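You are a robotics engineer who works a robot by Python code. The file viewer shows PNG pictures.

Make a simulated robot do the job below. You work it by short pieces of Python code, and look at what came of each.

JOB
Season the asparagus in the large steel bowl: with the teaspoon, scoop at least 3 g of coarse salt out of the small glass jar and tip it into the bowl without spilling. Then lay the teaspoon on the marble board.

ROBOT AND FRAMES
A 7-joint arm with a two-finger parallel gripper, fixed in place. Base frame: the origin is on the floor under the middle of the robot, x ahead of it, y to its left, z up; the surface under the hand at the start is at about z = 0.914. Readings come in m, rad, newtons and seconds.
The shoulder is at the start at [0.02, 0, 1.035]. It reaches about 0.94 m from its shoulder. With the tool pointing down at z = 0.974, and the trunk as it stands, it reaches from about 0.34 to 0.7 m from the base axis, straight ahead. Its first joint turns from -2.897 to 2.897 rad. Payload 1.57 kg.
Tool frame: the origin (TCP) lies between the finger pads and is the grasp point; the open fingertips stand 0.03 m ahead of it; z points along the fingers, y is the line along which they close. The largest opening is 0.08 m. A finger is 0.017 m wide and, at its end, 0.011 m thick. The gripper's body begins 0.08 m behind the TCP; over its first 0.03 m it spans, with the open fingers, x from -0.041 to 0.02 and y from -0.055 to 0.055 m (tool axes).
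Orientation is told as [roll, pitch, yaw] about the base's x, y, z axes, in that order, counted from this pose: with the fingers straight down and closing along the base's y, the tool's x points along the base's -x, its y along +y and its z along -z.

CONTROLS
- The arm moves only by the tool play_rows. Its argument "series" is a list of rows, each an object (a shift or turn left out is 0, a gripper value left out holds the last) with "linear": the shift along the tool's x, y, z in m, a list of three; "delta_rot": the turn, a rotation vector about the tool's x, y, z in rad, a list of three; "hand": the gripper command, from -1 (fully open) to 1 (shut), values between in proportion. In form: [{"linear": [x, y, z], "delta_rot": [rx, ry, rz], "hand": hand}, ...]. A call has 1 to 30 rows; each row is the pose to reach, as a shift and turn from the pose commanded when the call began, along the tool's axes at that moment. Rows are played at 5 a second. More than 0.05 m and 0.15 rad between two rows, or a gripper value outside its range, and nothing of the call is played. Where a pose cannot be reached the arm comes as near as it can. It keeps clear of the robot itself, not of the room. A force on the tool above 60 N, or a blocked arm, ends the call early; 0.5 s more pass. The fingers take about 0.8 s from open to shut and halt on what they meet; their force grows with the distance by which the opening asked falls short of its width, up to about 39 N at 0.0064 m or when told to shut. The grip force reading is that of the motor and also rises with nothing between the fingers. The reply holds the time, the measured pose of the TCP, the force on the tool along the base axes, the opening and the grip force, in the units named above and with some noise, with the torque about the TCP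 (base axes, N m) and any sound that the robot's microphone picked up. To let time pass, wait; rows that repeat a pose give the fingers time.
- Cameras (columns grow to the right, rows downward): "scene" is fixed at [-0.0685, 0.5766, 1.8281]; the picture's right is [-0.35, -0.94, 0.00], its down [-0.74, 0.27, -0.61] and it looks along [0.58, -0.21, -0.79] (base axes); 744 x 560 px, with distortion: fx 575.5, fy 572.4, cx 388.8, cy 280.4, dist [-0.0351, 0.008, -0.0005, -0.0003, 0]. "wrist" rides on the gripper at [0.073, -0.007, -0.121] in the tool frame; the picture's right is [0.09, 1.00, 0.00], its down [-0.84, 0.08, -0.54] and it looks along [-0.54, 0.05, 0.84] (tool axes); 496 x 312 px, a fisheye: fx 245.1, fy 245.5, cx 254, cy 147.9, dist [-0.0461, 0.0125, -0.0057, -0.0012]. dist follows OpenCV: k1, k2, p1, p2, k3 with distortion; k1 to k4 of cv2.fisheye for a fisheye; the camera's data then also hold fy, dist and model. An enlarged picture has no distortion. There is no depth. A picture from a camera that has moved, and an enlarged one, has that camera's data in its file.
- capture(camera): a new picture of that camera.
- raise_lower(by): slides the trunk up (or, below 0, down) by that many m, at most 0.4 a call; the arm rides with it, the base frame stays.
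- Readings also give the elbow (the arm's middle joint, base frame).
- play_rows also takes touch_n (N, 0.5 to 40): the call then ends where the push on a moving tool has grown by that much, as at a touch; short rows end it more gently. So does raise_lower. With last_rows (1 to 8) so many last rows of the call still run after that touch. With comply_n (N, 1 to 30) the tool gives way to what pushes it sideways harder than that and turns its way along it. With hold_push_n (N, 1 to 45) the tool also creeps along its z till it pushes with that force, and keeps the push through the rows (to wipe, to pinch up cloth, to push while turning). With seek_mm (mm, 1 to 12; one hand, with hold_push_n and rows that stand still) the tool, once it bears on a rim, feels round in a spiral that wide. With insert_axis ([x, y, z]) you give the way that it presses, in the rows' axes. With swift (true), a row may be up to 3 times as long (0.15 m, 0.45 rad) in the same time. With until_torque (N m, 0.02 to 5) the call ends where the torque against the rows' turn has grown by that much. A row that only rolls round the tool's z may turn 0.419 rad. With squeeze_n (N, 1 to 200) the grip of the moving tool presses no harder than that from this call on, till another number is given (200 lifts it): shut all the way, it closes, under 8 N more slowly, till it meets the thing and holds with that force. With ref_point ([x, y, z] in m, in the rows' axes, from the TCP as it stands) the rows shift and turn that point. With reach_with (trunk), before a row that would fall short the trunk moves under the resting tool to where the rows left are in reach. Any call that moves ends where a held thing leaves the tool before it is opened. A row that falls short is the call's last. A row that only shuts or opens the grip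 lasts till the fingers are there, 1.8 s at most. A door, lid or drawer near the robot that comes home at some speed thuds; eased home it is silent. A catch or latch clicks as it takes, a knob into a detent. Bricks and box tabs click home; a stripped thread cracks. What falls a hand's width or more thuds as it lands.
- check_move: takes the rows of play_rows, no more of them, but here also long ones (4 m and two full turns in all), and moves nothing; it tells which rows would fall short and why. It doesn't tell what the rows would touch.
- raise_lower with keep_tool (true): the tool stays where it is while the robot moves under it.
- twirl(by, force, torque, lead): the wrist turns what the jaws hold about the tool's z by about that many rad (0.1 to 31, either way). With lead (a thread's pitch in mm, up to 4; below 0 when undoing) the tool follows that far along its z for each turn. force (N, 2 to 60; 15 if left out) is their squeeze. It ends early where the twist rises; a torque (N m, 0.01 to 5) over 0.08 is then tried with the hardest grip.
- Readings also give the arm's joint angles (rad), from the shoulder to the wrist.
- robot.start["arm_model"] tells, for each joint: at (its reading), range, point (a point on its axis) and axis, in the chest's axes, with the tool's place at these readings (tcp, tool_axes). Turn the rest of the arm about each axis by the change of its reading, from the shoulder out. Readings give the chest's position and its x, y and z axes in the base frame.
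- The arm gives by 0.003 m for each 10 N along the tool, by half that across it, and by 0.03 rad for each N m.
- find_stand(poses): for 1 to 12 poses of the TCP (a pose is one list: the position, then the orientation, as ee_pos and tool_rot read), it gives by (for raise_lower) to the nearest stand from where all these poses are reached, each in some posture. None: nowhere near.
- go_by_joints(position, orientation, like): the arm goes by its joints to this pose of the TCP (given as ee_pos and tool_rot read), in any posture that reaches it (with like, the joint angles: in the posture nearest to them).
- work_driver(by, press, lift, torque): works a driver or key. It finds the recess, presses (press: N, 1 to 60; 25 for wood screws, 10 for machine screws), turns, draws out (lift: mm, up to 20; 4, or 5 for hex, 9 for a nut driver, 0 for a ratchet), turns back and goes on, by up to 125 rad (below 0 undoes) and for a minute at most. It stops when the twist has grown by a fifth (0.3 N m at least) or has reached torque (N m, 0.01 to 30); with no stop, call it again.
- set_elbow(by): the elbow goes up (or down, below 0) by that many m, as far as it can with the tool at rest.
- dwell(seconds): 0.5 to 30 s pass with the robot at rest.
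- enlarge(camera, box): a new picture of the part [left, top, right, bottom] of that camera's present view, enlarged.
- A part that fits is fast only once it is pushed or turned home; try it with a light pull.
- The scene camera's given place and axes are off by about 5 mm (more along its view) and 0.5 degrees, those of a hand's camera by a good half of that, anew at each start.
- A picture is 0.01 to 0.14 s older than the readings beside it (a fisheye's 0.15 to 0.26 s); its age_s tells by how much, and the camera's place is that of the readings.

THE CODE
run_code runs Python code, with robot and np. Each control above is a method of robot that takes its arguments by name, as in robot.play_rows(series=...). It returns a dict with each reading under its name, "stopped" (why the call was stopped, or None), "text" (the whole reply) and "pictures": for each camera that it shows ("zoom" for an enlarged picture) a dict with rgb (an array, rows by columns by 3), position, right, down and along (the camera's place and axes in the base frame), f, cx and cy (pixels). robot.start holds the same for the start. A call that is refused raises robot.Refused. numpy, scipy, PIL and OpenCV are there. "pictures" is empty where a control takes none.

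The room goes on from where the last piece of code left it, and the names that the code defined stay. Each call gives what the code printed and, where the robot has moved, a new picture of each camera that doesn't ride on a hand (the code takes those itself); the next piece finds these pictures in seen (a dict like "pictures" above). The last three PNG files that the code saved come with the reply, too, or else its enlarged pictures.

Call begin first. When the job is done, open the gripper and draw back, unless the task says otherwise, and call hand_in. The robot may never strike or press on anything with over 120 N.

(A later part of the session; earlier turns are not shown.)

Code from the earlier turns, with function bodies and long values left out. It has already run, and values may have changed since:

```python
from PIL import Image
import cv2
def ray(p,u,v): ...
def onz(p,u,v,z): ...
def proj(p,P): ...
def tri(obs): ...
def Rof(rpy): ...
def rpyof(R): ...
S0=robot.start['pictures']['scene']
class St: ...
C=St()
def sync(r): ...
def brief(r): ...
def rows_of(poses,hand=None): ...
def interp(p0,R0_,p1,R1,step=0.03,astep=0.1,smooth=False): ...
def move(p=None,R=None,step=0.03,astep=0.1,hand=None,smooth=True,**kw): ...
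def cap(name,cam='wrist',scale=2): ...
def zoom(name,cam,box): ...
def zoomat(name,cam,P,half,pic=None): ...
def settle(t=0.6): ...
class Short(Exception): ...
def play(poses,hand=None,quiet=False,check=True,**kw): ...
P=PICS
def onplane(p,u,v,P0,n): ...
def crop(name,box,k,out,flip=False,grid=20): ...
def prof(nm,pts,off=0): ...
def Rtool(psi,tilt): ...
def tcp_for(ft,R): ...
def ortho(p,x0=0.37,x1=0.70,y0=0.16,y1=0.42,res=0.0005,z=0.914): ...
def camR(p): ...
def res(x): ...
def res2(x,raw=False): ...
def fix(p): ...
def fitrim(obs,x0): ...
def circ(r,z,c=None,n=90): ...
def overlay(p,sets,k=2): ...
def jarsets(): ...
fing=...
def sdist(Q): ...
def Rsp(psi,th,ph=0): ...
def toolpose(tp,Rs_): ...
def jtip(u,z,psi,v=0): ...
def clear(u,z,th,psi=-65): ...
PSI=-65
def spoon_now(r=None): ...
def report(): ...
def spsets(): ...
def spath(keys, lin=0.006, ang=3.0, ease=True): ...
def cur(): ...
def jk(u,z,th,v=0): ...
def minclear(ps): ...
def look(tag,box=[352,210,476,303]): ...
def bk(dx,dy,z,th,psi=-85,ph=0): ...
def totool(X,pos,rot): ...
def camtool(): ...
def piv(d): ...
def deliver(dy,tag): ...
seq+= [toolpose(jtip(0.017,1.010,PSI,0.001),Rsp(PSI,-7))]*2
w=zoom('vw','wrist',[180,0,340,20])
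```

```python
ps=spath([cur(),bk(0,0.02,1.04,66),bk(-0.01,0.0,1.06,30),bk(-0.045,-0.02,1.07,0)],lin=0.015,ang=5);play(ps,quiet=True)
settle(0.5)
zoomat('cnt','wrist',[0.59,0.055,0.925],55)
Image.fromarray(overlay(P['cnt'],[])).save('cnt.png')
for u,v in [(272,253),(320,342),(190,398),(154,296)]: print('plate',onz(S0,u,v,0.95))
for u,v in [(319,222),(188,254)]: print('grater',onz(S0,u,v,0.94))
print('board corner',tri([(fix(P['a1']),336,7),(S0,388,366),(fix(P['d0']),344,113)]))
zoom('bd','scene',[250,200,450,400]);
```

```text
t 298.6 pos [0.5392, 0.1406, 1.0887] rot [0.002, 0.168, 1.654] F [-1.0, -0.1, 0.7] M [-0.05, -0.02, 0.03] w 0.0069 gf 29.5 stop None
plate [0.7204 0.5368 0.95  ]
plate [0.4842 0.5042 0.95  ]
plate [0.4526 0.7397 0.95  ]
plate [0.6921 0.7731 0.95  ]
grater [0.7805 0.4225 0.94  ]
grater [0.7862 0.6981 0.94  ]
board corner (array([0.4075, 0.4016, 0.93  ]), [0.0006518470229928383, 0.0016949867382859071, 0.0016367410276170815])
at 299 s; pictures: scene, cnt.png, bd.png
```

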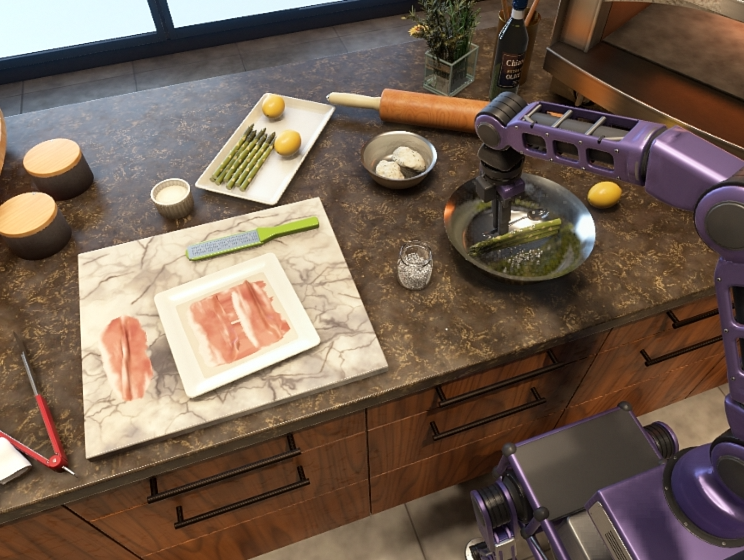

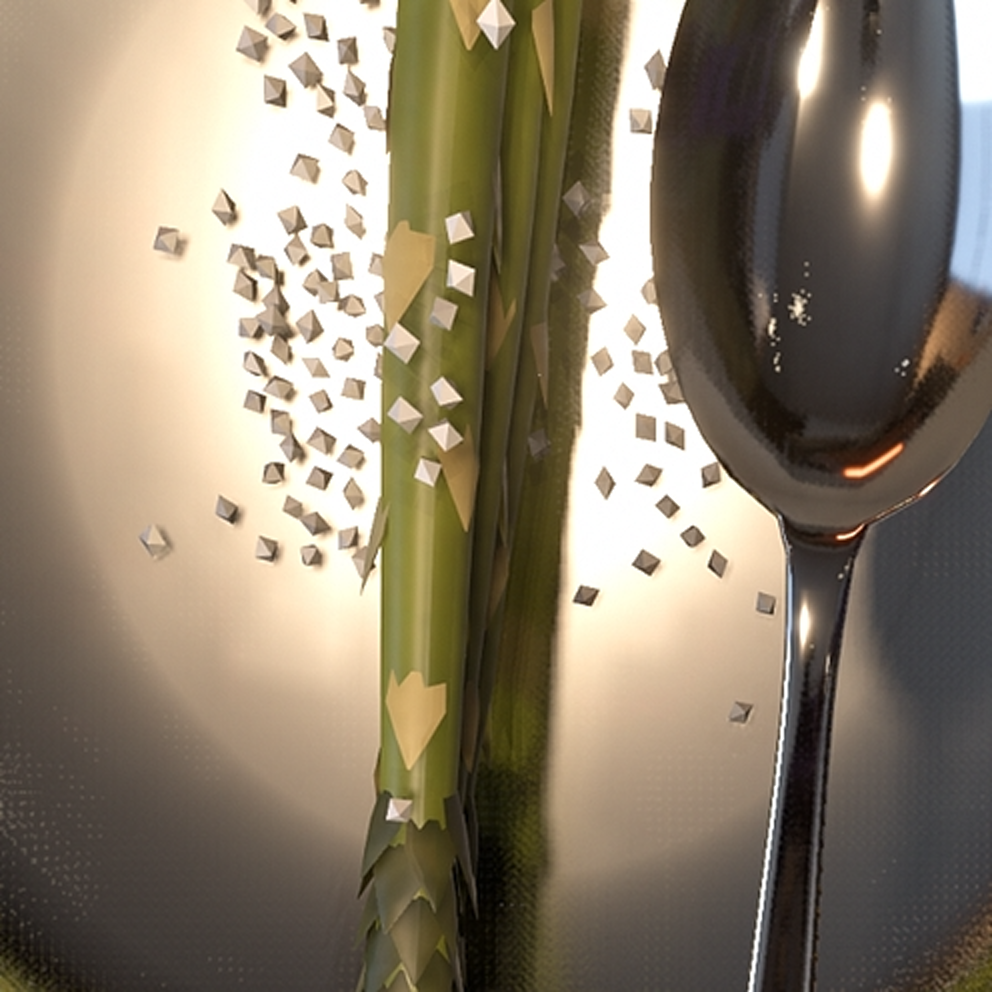

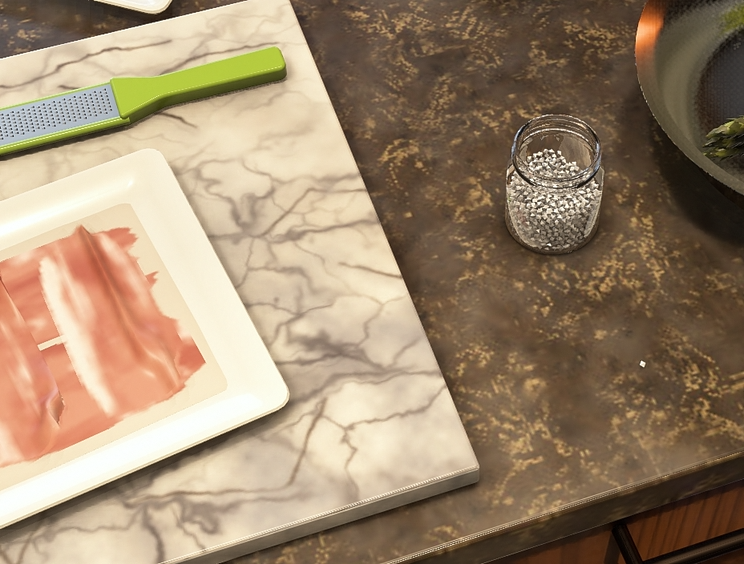

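```python
print(onz(P['bd'],642,364,0.916))
zoom('g1','scene',[370,270,494,363]);zoom('g2','scene',[330,180,470,285]);zoom('g3','scene',[460,250,640,385]);
```

```text
[0.4507 0.2701 0.916 ]
at 299 s; pictures: g1.png, g2.png, g3.png
```

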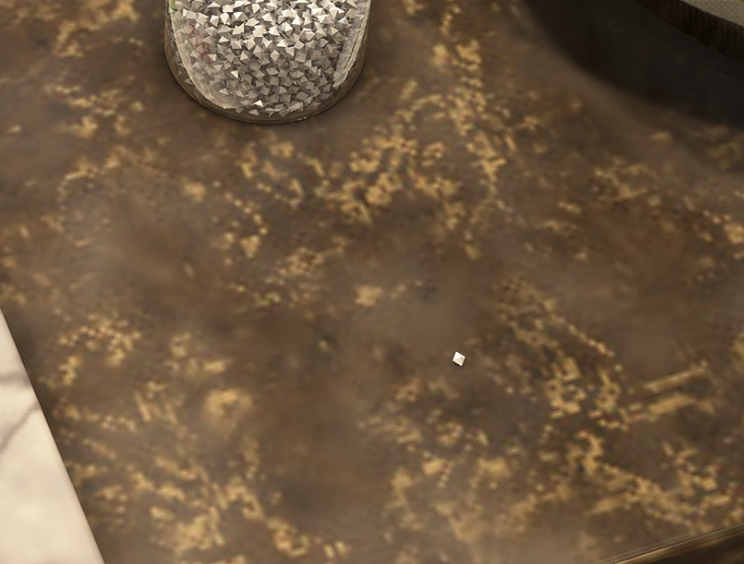

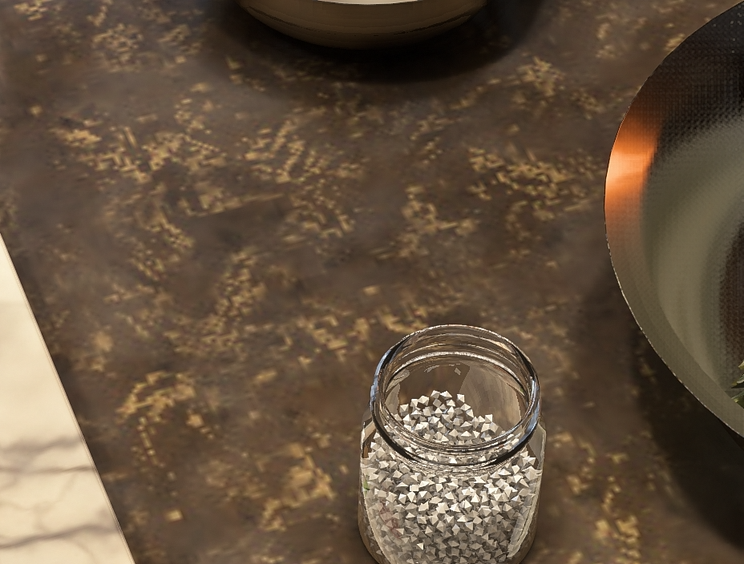

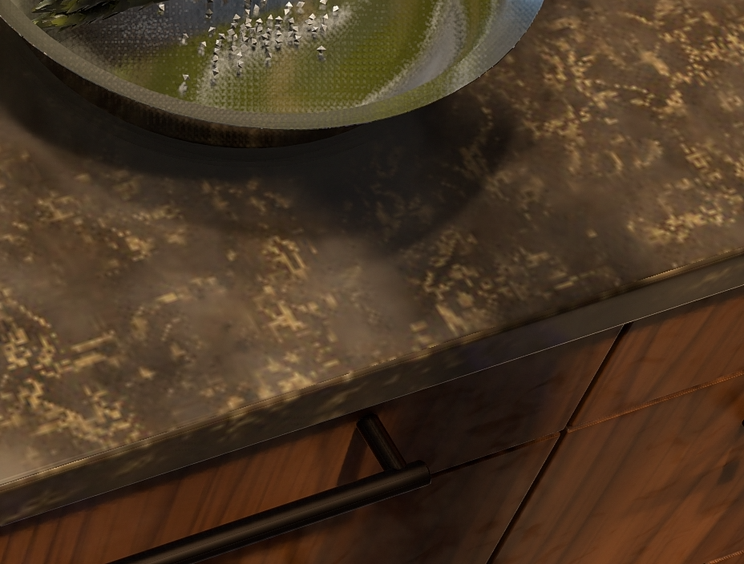

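```python
T_p,T_R=piv(2.7);T_p=T_p+[0,0.001,0];FS=(fing-T_p)@T_R
def lk(z,th=0): return (np.array([0.60,0.457,z]),3,th,0)
mid=(np.array([0.58,0.28,1.07]),-45,0,0)
full=[toolpose(k[0],Rsp(*k[1:])) for k in [mid,lk(1.06),lk(0.97),lk(0.935)]]
t=robot.check_move(series=rows_of(full))['text'];print(t)
ps=spath([cur(),mid,lk(1.05)],lin=0.025,ang=5);print(len(ps),minclear(ps));play(ps)
ps=spath([cur(),lk(0.965)],lin=0.012);play(ps,touch_n=3)
r=settle(0.5);print(spoon_now()[0],r['joint angles'],r['elbow'])
cap('z0');zoom('z1','scene',[260,230,420,350]);
```

```text
every row is in reach
28 0.06357808373926278
t 304.5 pos [0.4943, 0.4534, 1.0681] rot [-0.007, 0.191, -3.092] F [0.5, -0.6, 0.8] M [-0.03, 0.0, 0.01] w 0.0069 gf 29.6 stop None
  err [ 0.0006  0.0011 -0.0019] [ 0.0018  0.0022 -0.0005]
t 308.4 pos [0.4947, 0.4517, 0.983] rot [-0.007, 0.191, -3.092] F [0.7, 0.2, -0.4] M [0.01, 0.03, 0.01] w 0.0069 gf 28.9 stop None
  err [ 0.001  -0.0006 -0.002 ] [ 0.0018  0.0022 -0.0005]
t 308.9 pos [0.4945, 0.4519, 0.9832] rot [-0.007, 0.191, -3.092] F [0.6, 0.2, -0.1] M [0.02, 0.03, 0.0] w 0.0069 gf 29.6 stop None
[0.6008 0.4565 0.963 ] [-0.529, 0.866, 0.518, 1.157, -0.586, 1.112, -2.091] [0.2657, 0.1644, 1.2951]
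at 309 s; pictures: scene, z0.png, z1.png
```

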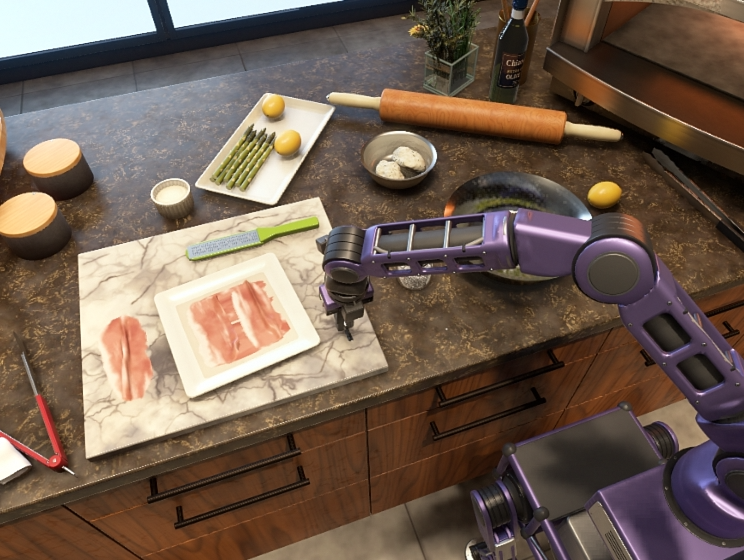

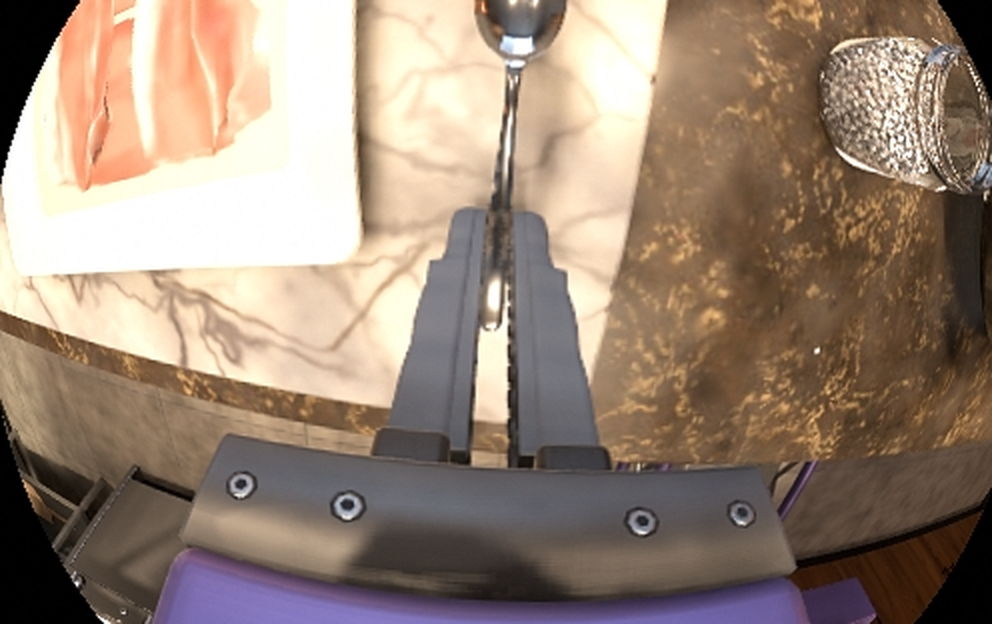

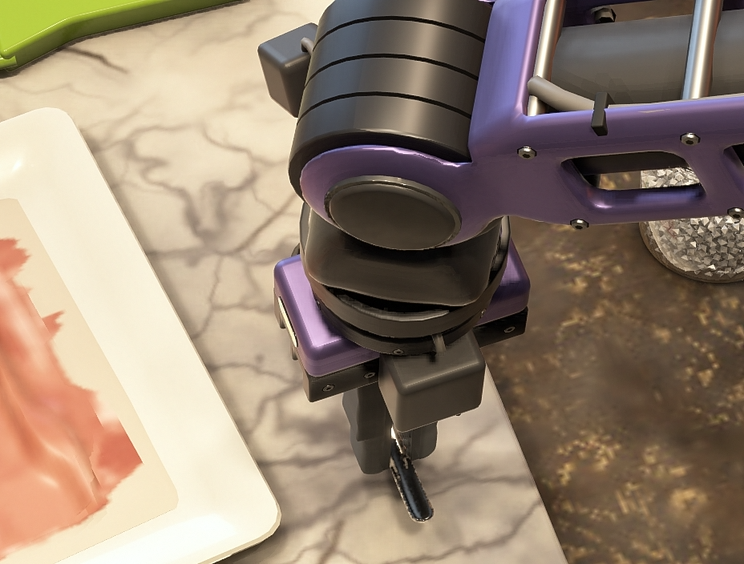

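```python
ps=spath([cur(),lk(0.952)],lin=0.004);r=play(ps,touch_n=2.5)
if not r['stopped']:
    ps=spath([cur(),lk(0.934)],lin=0.001,ease=False);r=play(ps,touch_n=2.0)
r=settle(1.0);print(spoon_now()[0],r['mean force'],'fingertip',np.array(r['ee_pos'])+0.03*Rof(r['tool_rot'])[:,2])
zoom('z2','wrist',[180,0,340,120]);zoom('z1','scene',[290,270,414,363]);
```

```text
t 310.3 pos [0.4938, 0.4525, 0.9704] rot [-0.007, 0.191, -3.092] F [0.0, 0.8, -1.2] M [0.03, 0.02, 0.02] w 0.0069 gf 29.2 stop None
  err [ 0.0001  0.0002 -0.0016] [ 0.0018  0.0022 -0.0005]
time: 312.3
ee_pos: [0.4937, 0.4537, 0.9658]
tool_rot: [-0.007, 0.191, -3.092]
wrist_force: [0.6, -0.7, 0.3]
moment: [-0.01, 0.01, 0.01]
width: 0.0069
grasp_force: 28.8
joint angles: [-0.532, 0.887, 0.51, 1.173, -0.597, 1.077, -2.077]
elbow: [0.2678, 0.1685, 1.2874]
joints allow a turn about the tool's z of: [5.76, -1.047]
trunk travel left (down, up): [-0.1, 0.015]
chest position: [-0.0004, -0.0002, 1.0854]
chest axes: [[1.0, 0.0, 0.0], [0.0, 1.0, 0.0], [0.0, 0.0, 1.0]]
stopped in row 7: the force on the tool changed by as much as was asked; the commanded pose now lies on the row's line, as far along as the tool got
t 313.3 pos [0.4937, 0.4538, 0.9658] rot [-0.007, 0.191, -3.092] F [0.4, 0.0, -0.4] M [0.01, 0.01, 0.03] w 0.0069 gf 29.2 stop None
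[0.6    0.4584 0.9456] [-0.07, 0.15, -0.09] fingertip [0.4994 0.4543 0.9363]
at 313 s; pictures: scene, z2.png, z1.png
```

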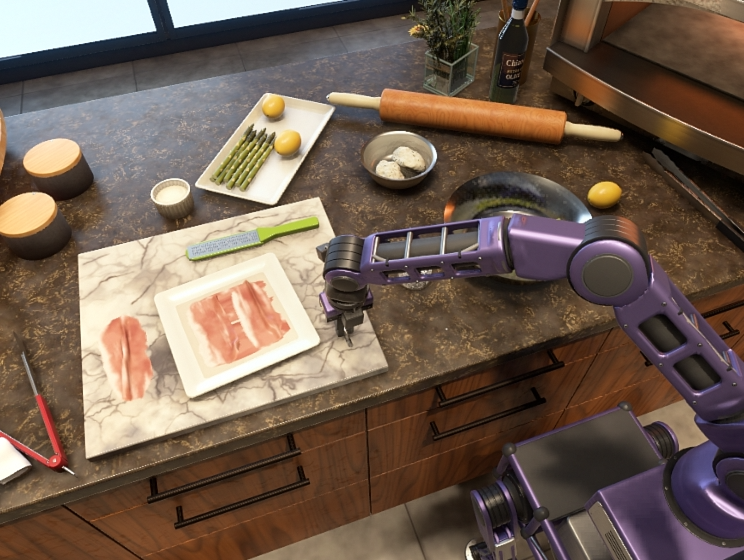

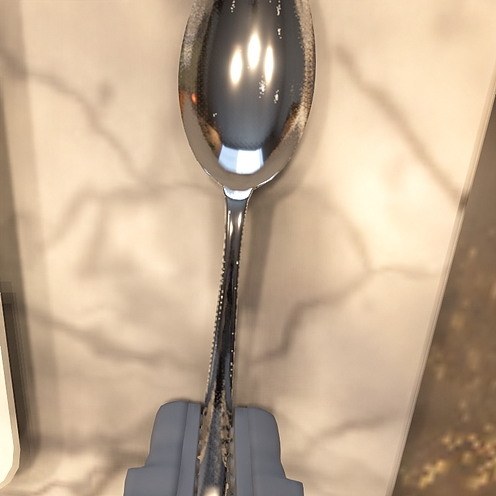

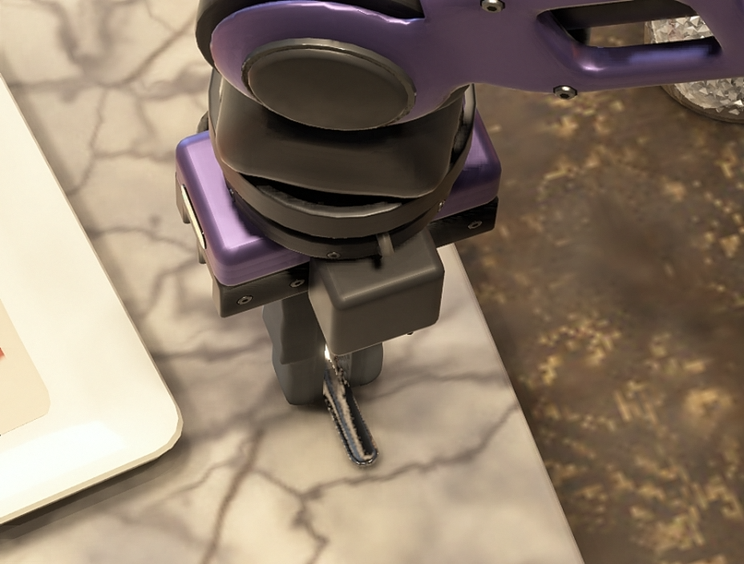

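```python
r=move(C.p+[0,0,-0.004],step=0.0007,smooth=False,touch_n=2.5)
r=settle(1.0);print(r['mean force'],'fingertip',np.array(r['ee_pos'])+0.03*Rof(r['tool_rot'])[:,2])
```

```text
time: 314.3
ee_pos: [0.4941, 0.4525, 0.9657]
tool_rot: [-0.007, 0.191, -3.092]
wrist_force: [-0.8, -1.3, 0.8]
moment: [-0.01, -0.02, -0.03]
width: 0.0069
grasp_force: 29.0
joint angles: [-0.532, 0.883, 0.51, 1.178, -0.597, 1.075, -2.075]
elbow: [0.2681, 0.1629, 1.2912]
joints allow a turn about the tool's z of: [5.76, -1.047]
trunk travel left (down, up): [-0.1, 0.015]
chest position: [-0.0004, -0.0002, 1.0854]
chest axes: [[1.0, 0.0, 0.0], [0.0, 1.0, 0.0], [0.0, 0.0, 1.0]]
stopped in row 3: the force on the tool changed by as much as was asked; the commanded pose now lies on the row's line, as far along as the tool got
t 315.3 pos [0.4942, 0.4525, 0.9657] rot [-0.007, 0.191, -3.092] F [-0.2, -0.1, -0.1] M [0.01, -0.01, -0.02] w 0.0069 gf 29.2 stop None
[-0.02, -0.14, -0.12] fingertip [0.4999 0.453  0.9362]
at 315 s; pictures: scene
```

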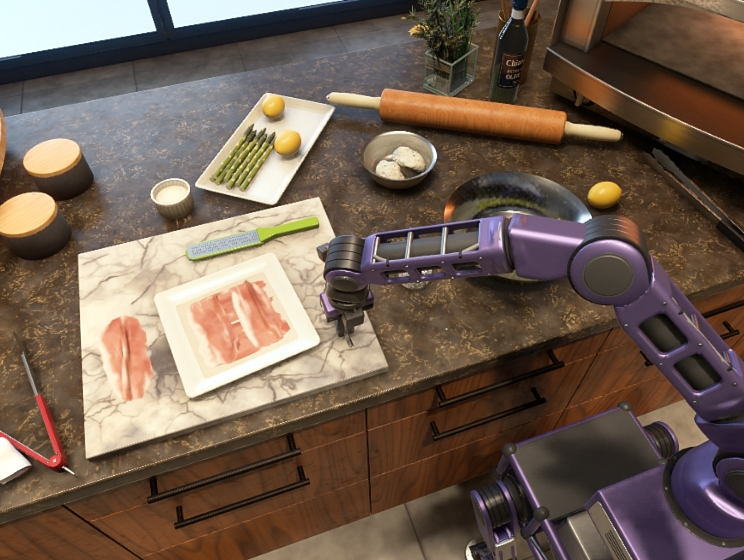

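```python
r=robot.play_rows(series=[{'hand':x} for x in (0.9,0.82,0.76,0.7,0.6,0.5,0.4,0.4,0.4)]);brief(r);print(r['stopped'])
if r['stopped']: sync(r)
move(C.p+[0,0,0.03],step=0.008)
move(C.p+[-0.02,-0.01,0.08],step=0.025,hand=-1)
r=settle(0.5)
cap('z0');zoomat('z2','wrist',[0.53,0.455,0.94],90);
```

```text
t 317.2 pos [0.4942, 0.4525, 0.9657] rot [-0.007, 0.191, -3.092] F [-0.2, -0.2, -1.4] M [0.0, 0.03, -0.01] w 0.0237 gf 0.0 stop None
None
t 318.7 pos [0.4932, 0.4538, 0.9957] rot [-0.007, 0.191, -3.092] F [0.2, 0.2, 0.1] M [-0.01, 0.01, 0.03] w 0.0237 gf 0.0 stop None
  err [-0.0009  0.0013  0.    ] [0. 0. 0.]
t 320.1 pos [0.4762, 0.4439, 1.0753] rot [-0.008, 0.191, -3.092] F [0.2, 0.6, -0.2] M [-0.01, 0.02, 0.01] w 0.0802 gf 0.1 stop None
  err [ 0.0021  0.0014 -0.0004] [0.001  0.     0.0002]
t 320.6 pos [0.4761, 0.4438, 1.0755] rot [-0.007, 0.191, -3.092] F [0.1, -0.9, -0.1] M [-0.01, -0.02, 0.02] w 0.0802 gf 0.0 stop None
at 321 s; pictures: scene, z0.png, z2.png
```

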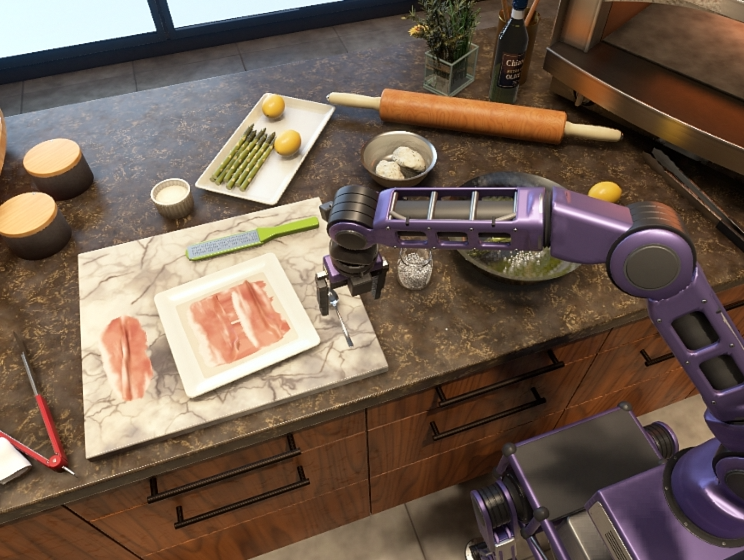

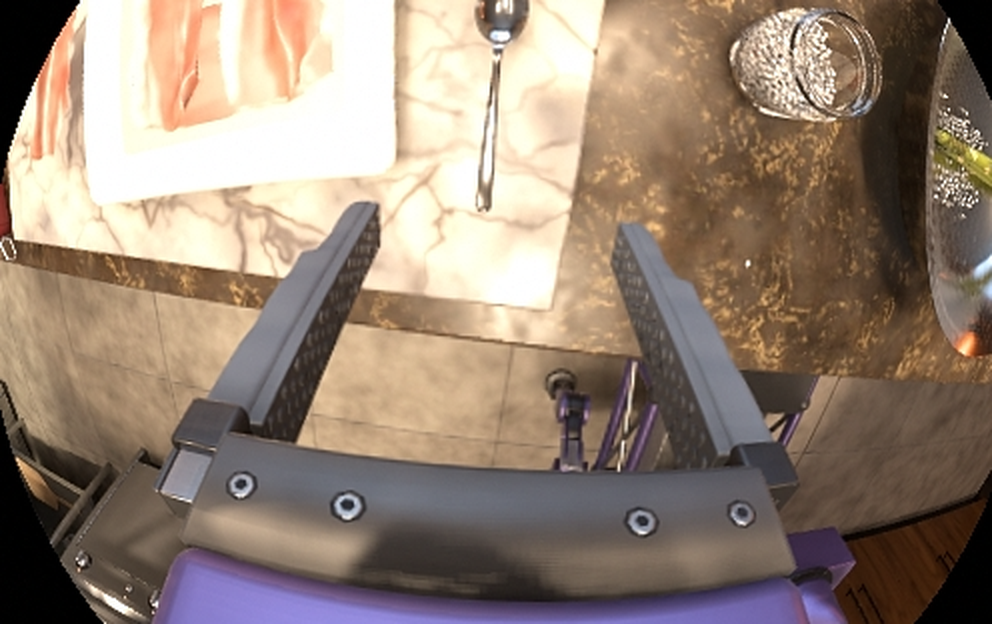

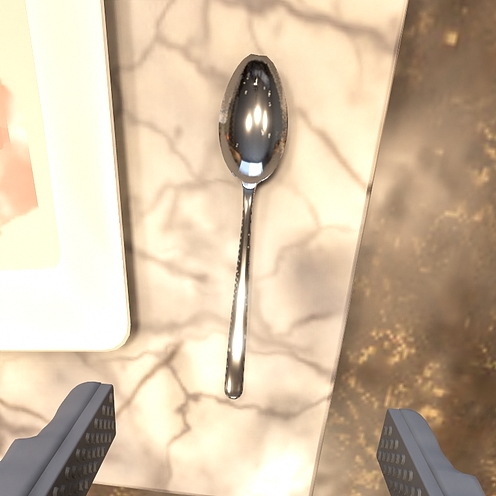

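```python
move([0.47,0.30,1.15],Rtool(np.radians(-85),0),step=0.035,astep=0.13)
move([0.55,0.055,1.10],Rof([0,0,0]),step=0.035,astep=0.13)
settle(0.5)
zoomat('cnt','wrist',[0.59,0.055,0.925],60)
Image.fromarray(overlay(P['cnt'],[])).save('cnt.png')
cap('z0');
```

```text
t 324.5 pos [0.469, 0.3004, 1.151] rot [-0.001, 0.002, 1.661] F [-0.7, -0.7, -0.3] M [-0.02, 0.0, -0.02] w 0.0802 gf 0.0 stop None
  err [-0.001   0.0004  0.001 ] [-0.0019 -0.0012  0.0029]
t 328.8 pos [0.5484, 0.0544, 1.099] rot [0.001, -0.005, -0.001] F [-1.3, -0.6, 0.4] M [0.01, -0.04, 0.01] w 0.0802 gf 0.1 stop None
  err [-0.0016 -0.0006 -0.001 ] [ 0.001 -0.005 -0.001]
t 329.3 pos [0.5485, 0.0545, 1.0991] rot [-0.001, -0.005, 0.001] F [0.4, -0.6, -0.3] M [0.0, 0.0, 0.02] w 0.0802 gf 0.1 stop None
at 329 s; pictures: scene, cnt.png, z0.png
```

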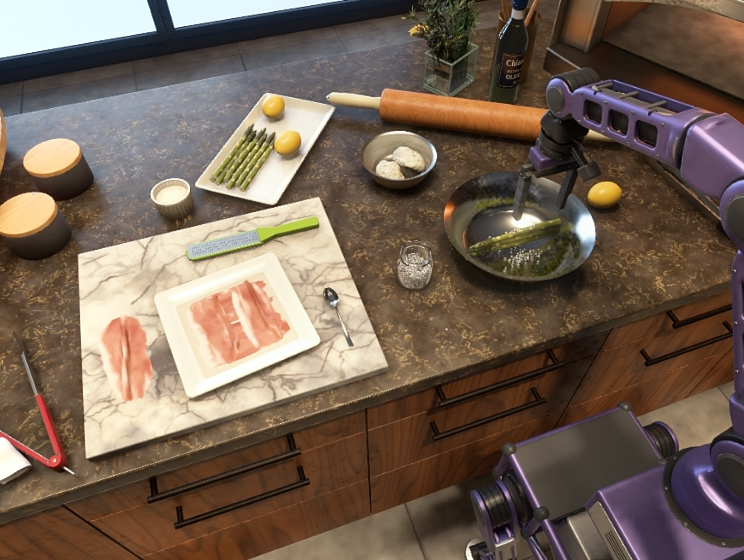

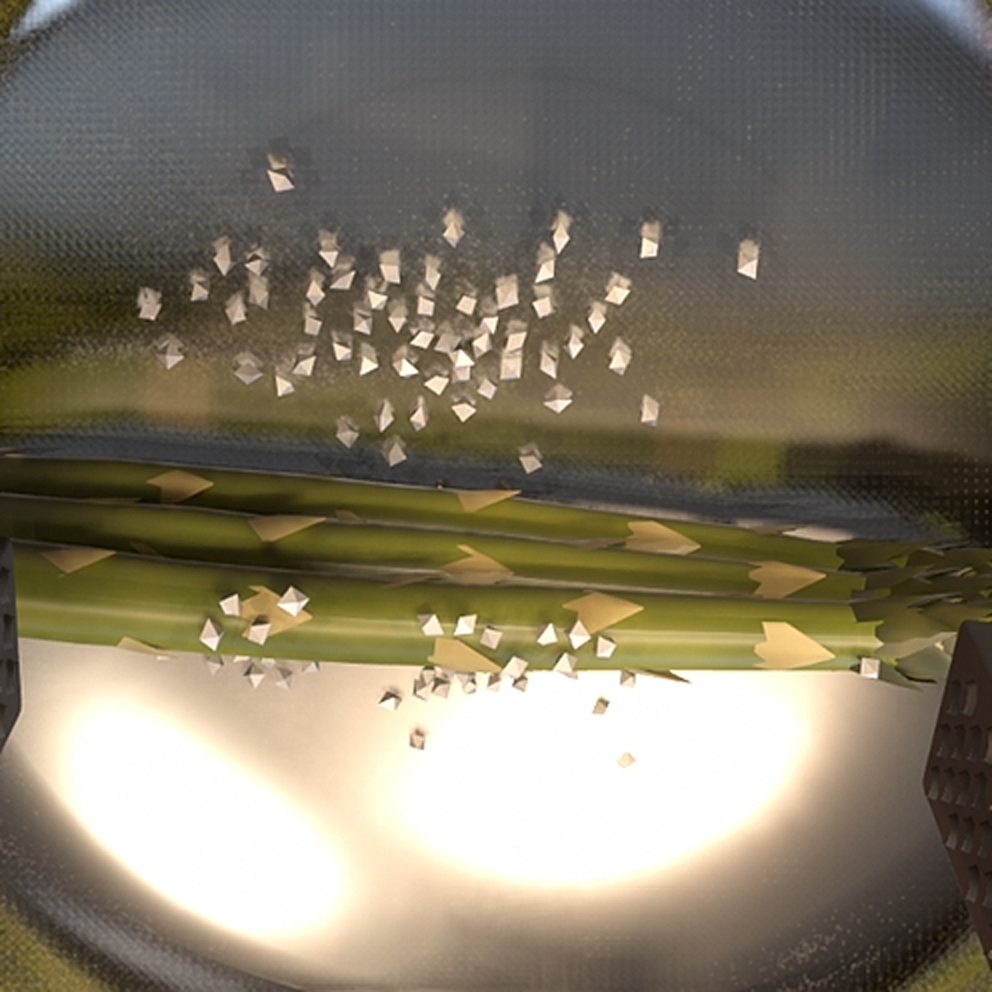

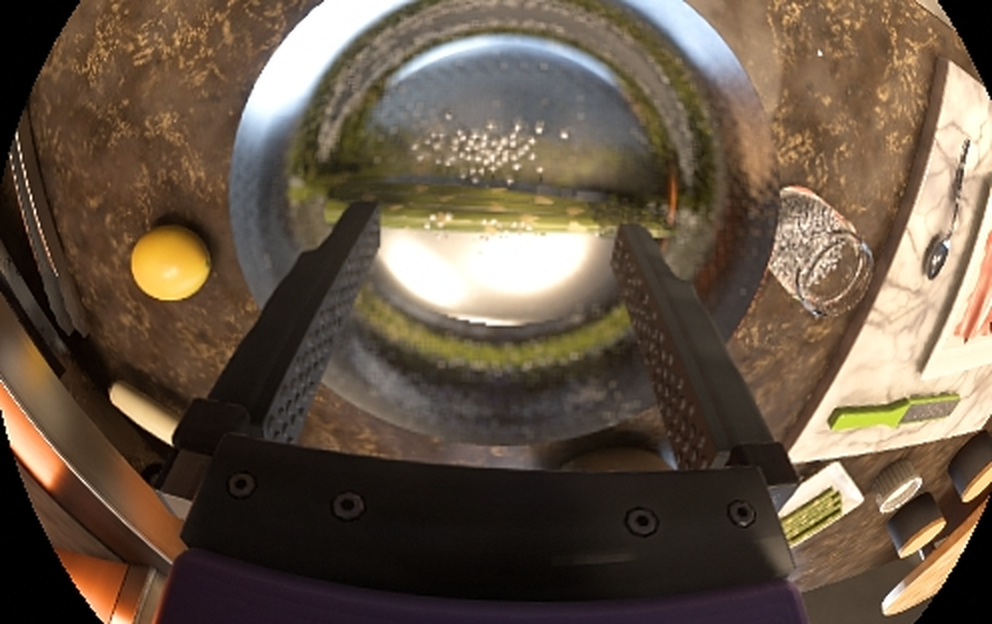

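```python
move([0.477,-0.105,1.19],Rof([0,0,0]))
settle(1.0)
f=robot.capture(camera='scene')['pictures']['scene']
d=np.abs(cv2.GaussianBlur(f['rgb'],(0,0),1).astype(int)-cv2.GaussianBlur(S0['rgb'],(0,0),1).astype(int)).max(2)
Image.fromarray(np.clip(d*4,0,255).astype(np.uint8)).save('diff.png')
zoom('fin','scene',[290,150,620,398]);
```

```text
t 331.7 pos [0.4766, -0.1042, 1.1902] rot [0.001, -0.006, 0.001] F [0.4, 0.8, 0.1] M [0.01, 0.0, -0.01] w 0.0802 gf 0.0 stop None
  err [-0.0004  0.0008  0.0002] [ 0.001 -0.006  0.001]
t 332.7 pos [0.4768, -0.1039, 1.1899] rot [-0.001, -0.005, 0.001] F [0.1, 0.1, 0.1] M [0.05, -0.02, -0.02] w 0.0802 gf 0.1 stop None
at 333 s; pictures: scene, diff.png, fin.png
```

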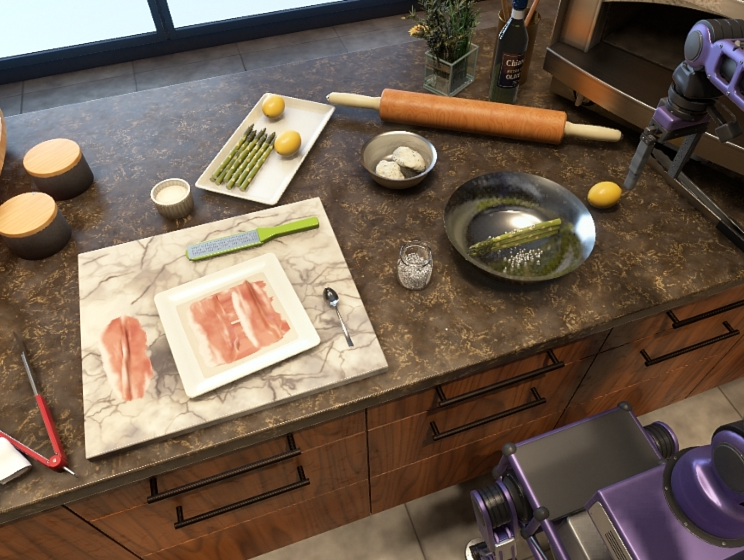

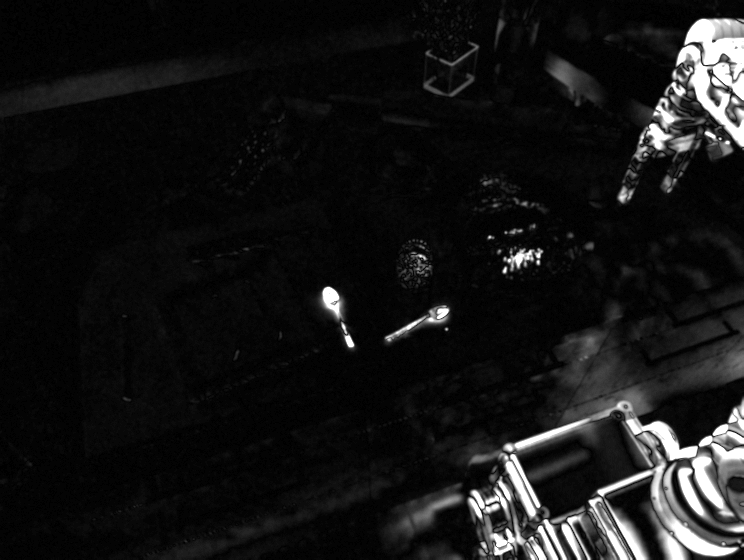

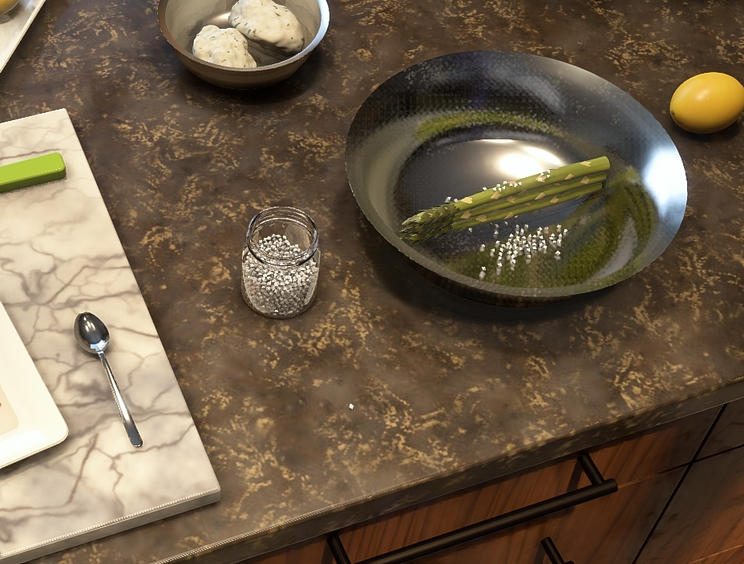

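Request:
hand_in()

```text
Handed in.
```

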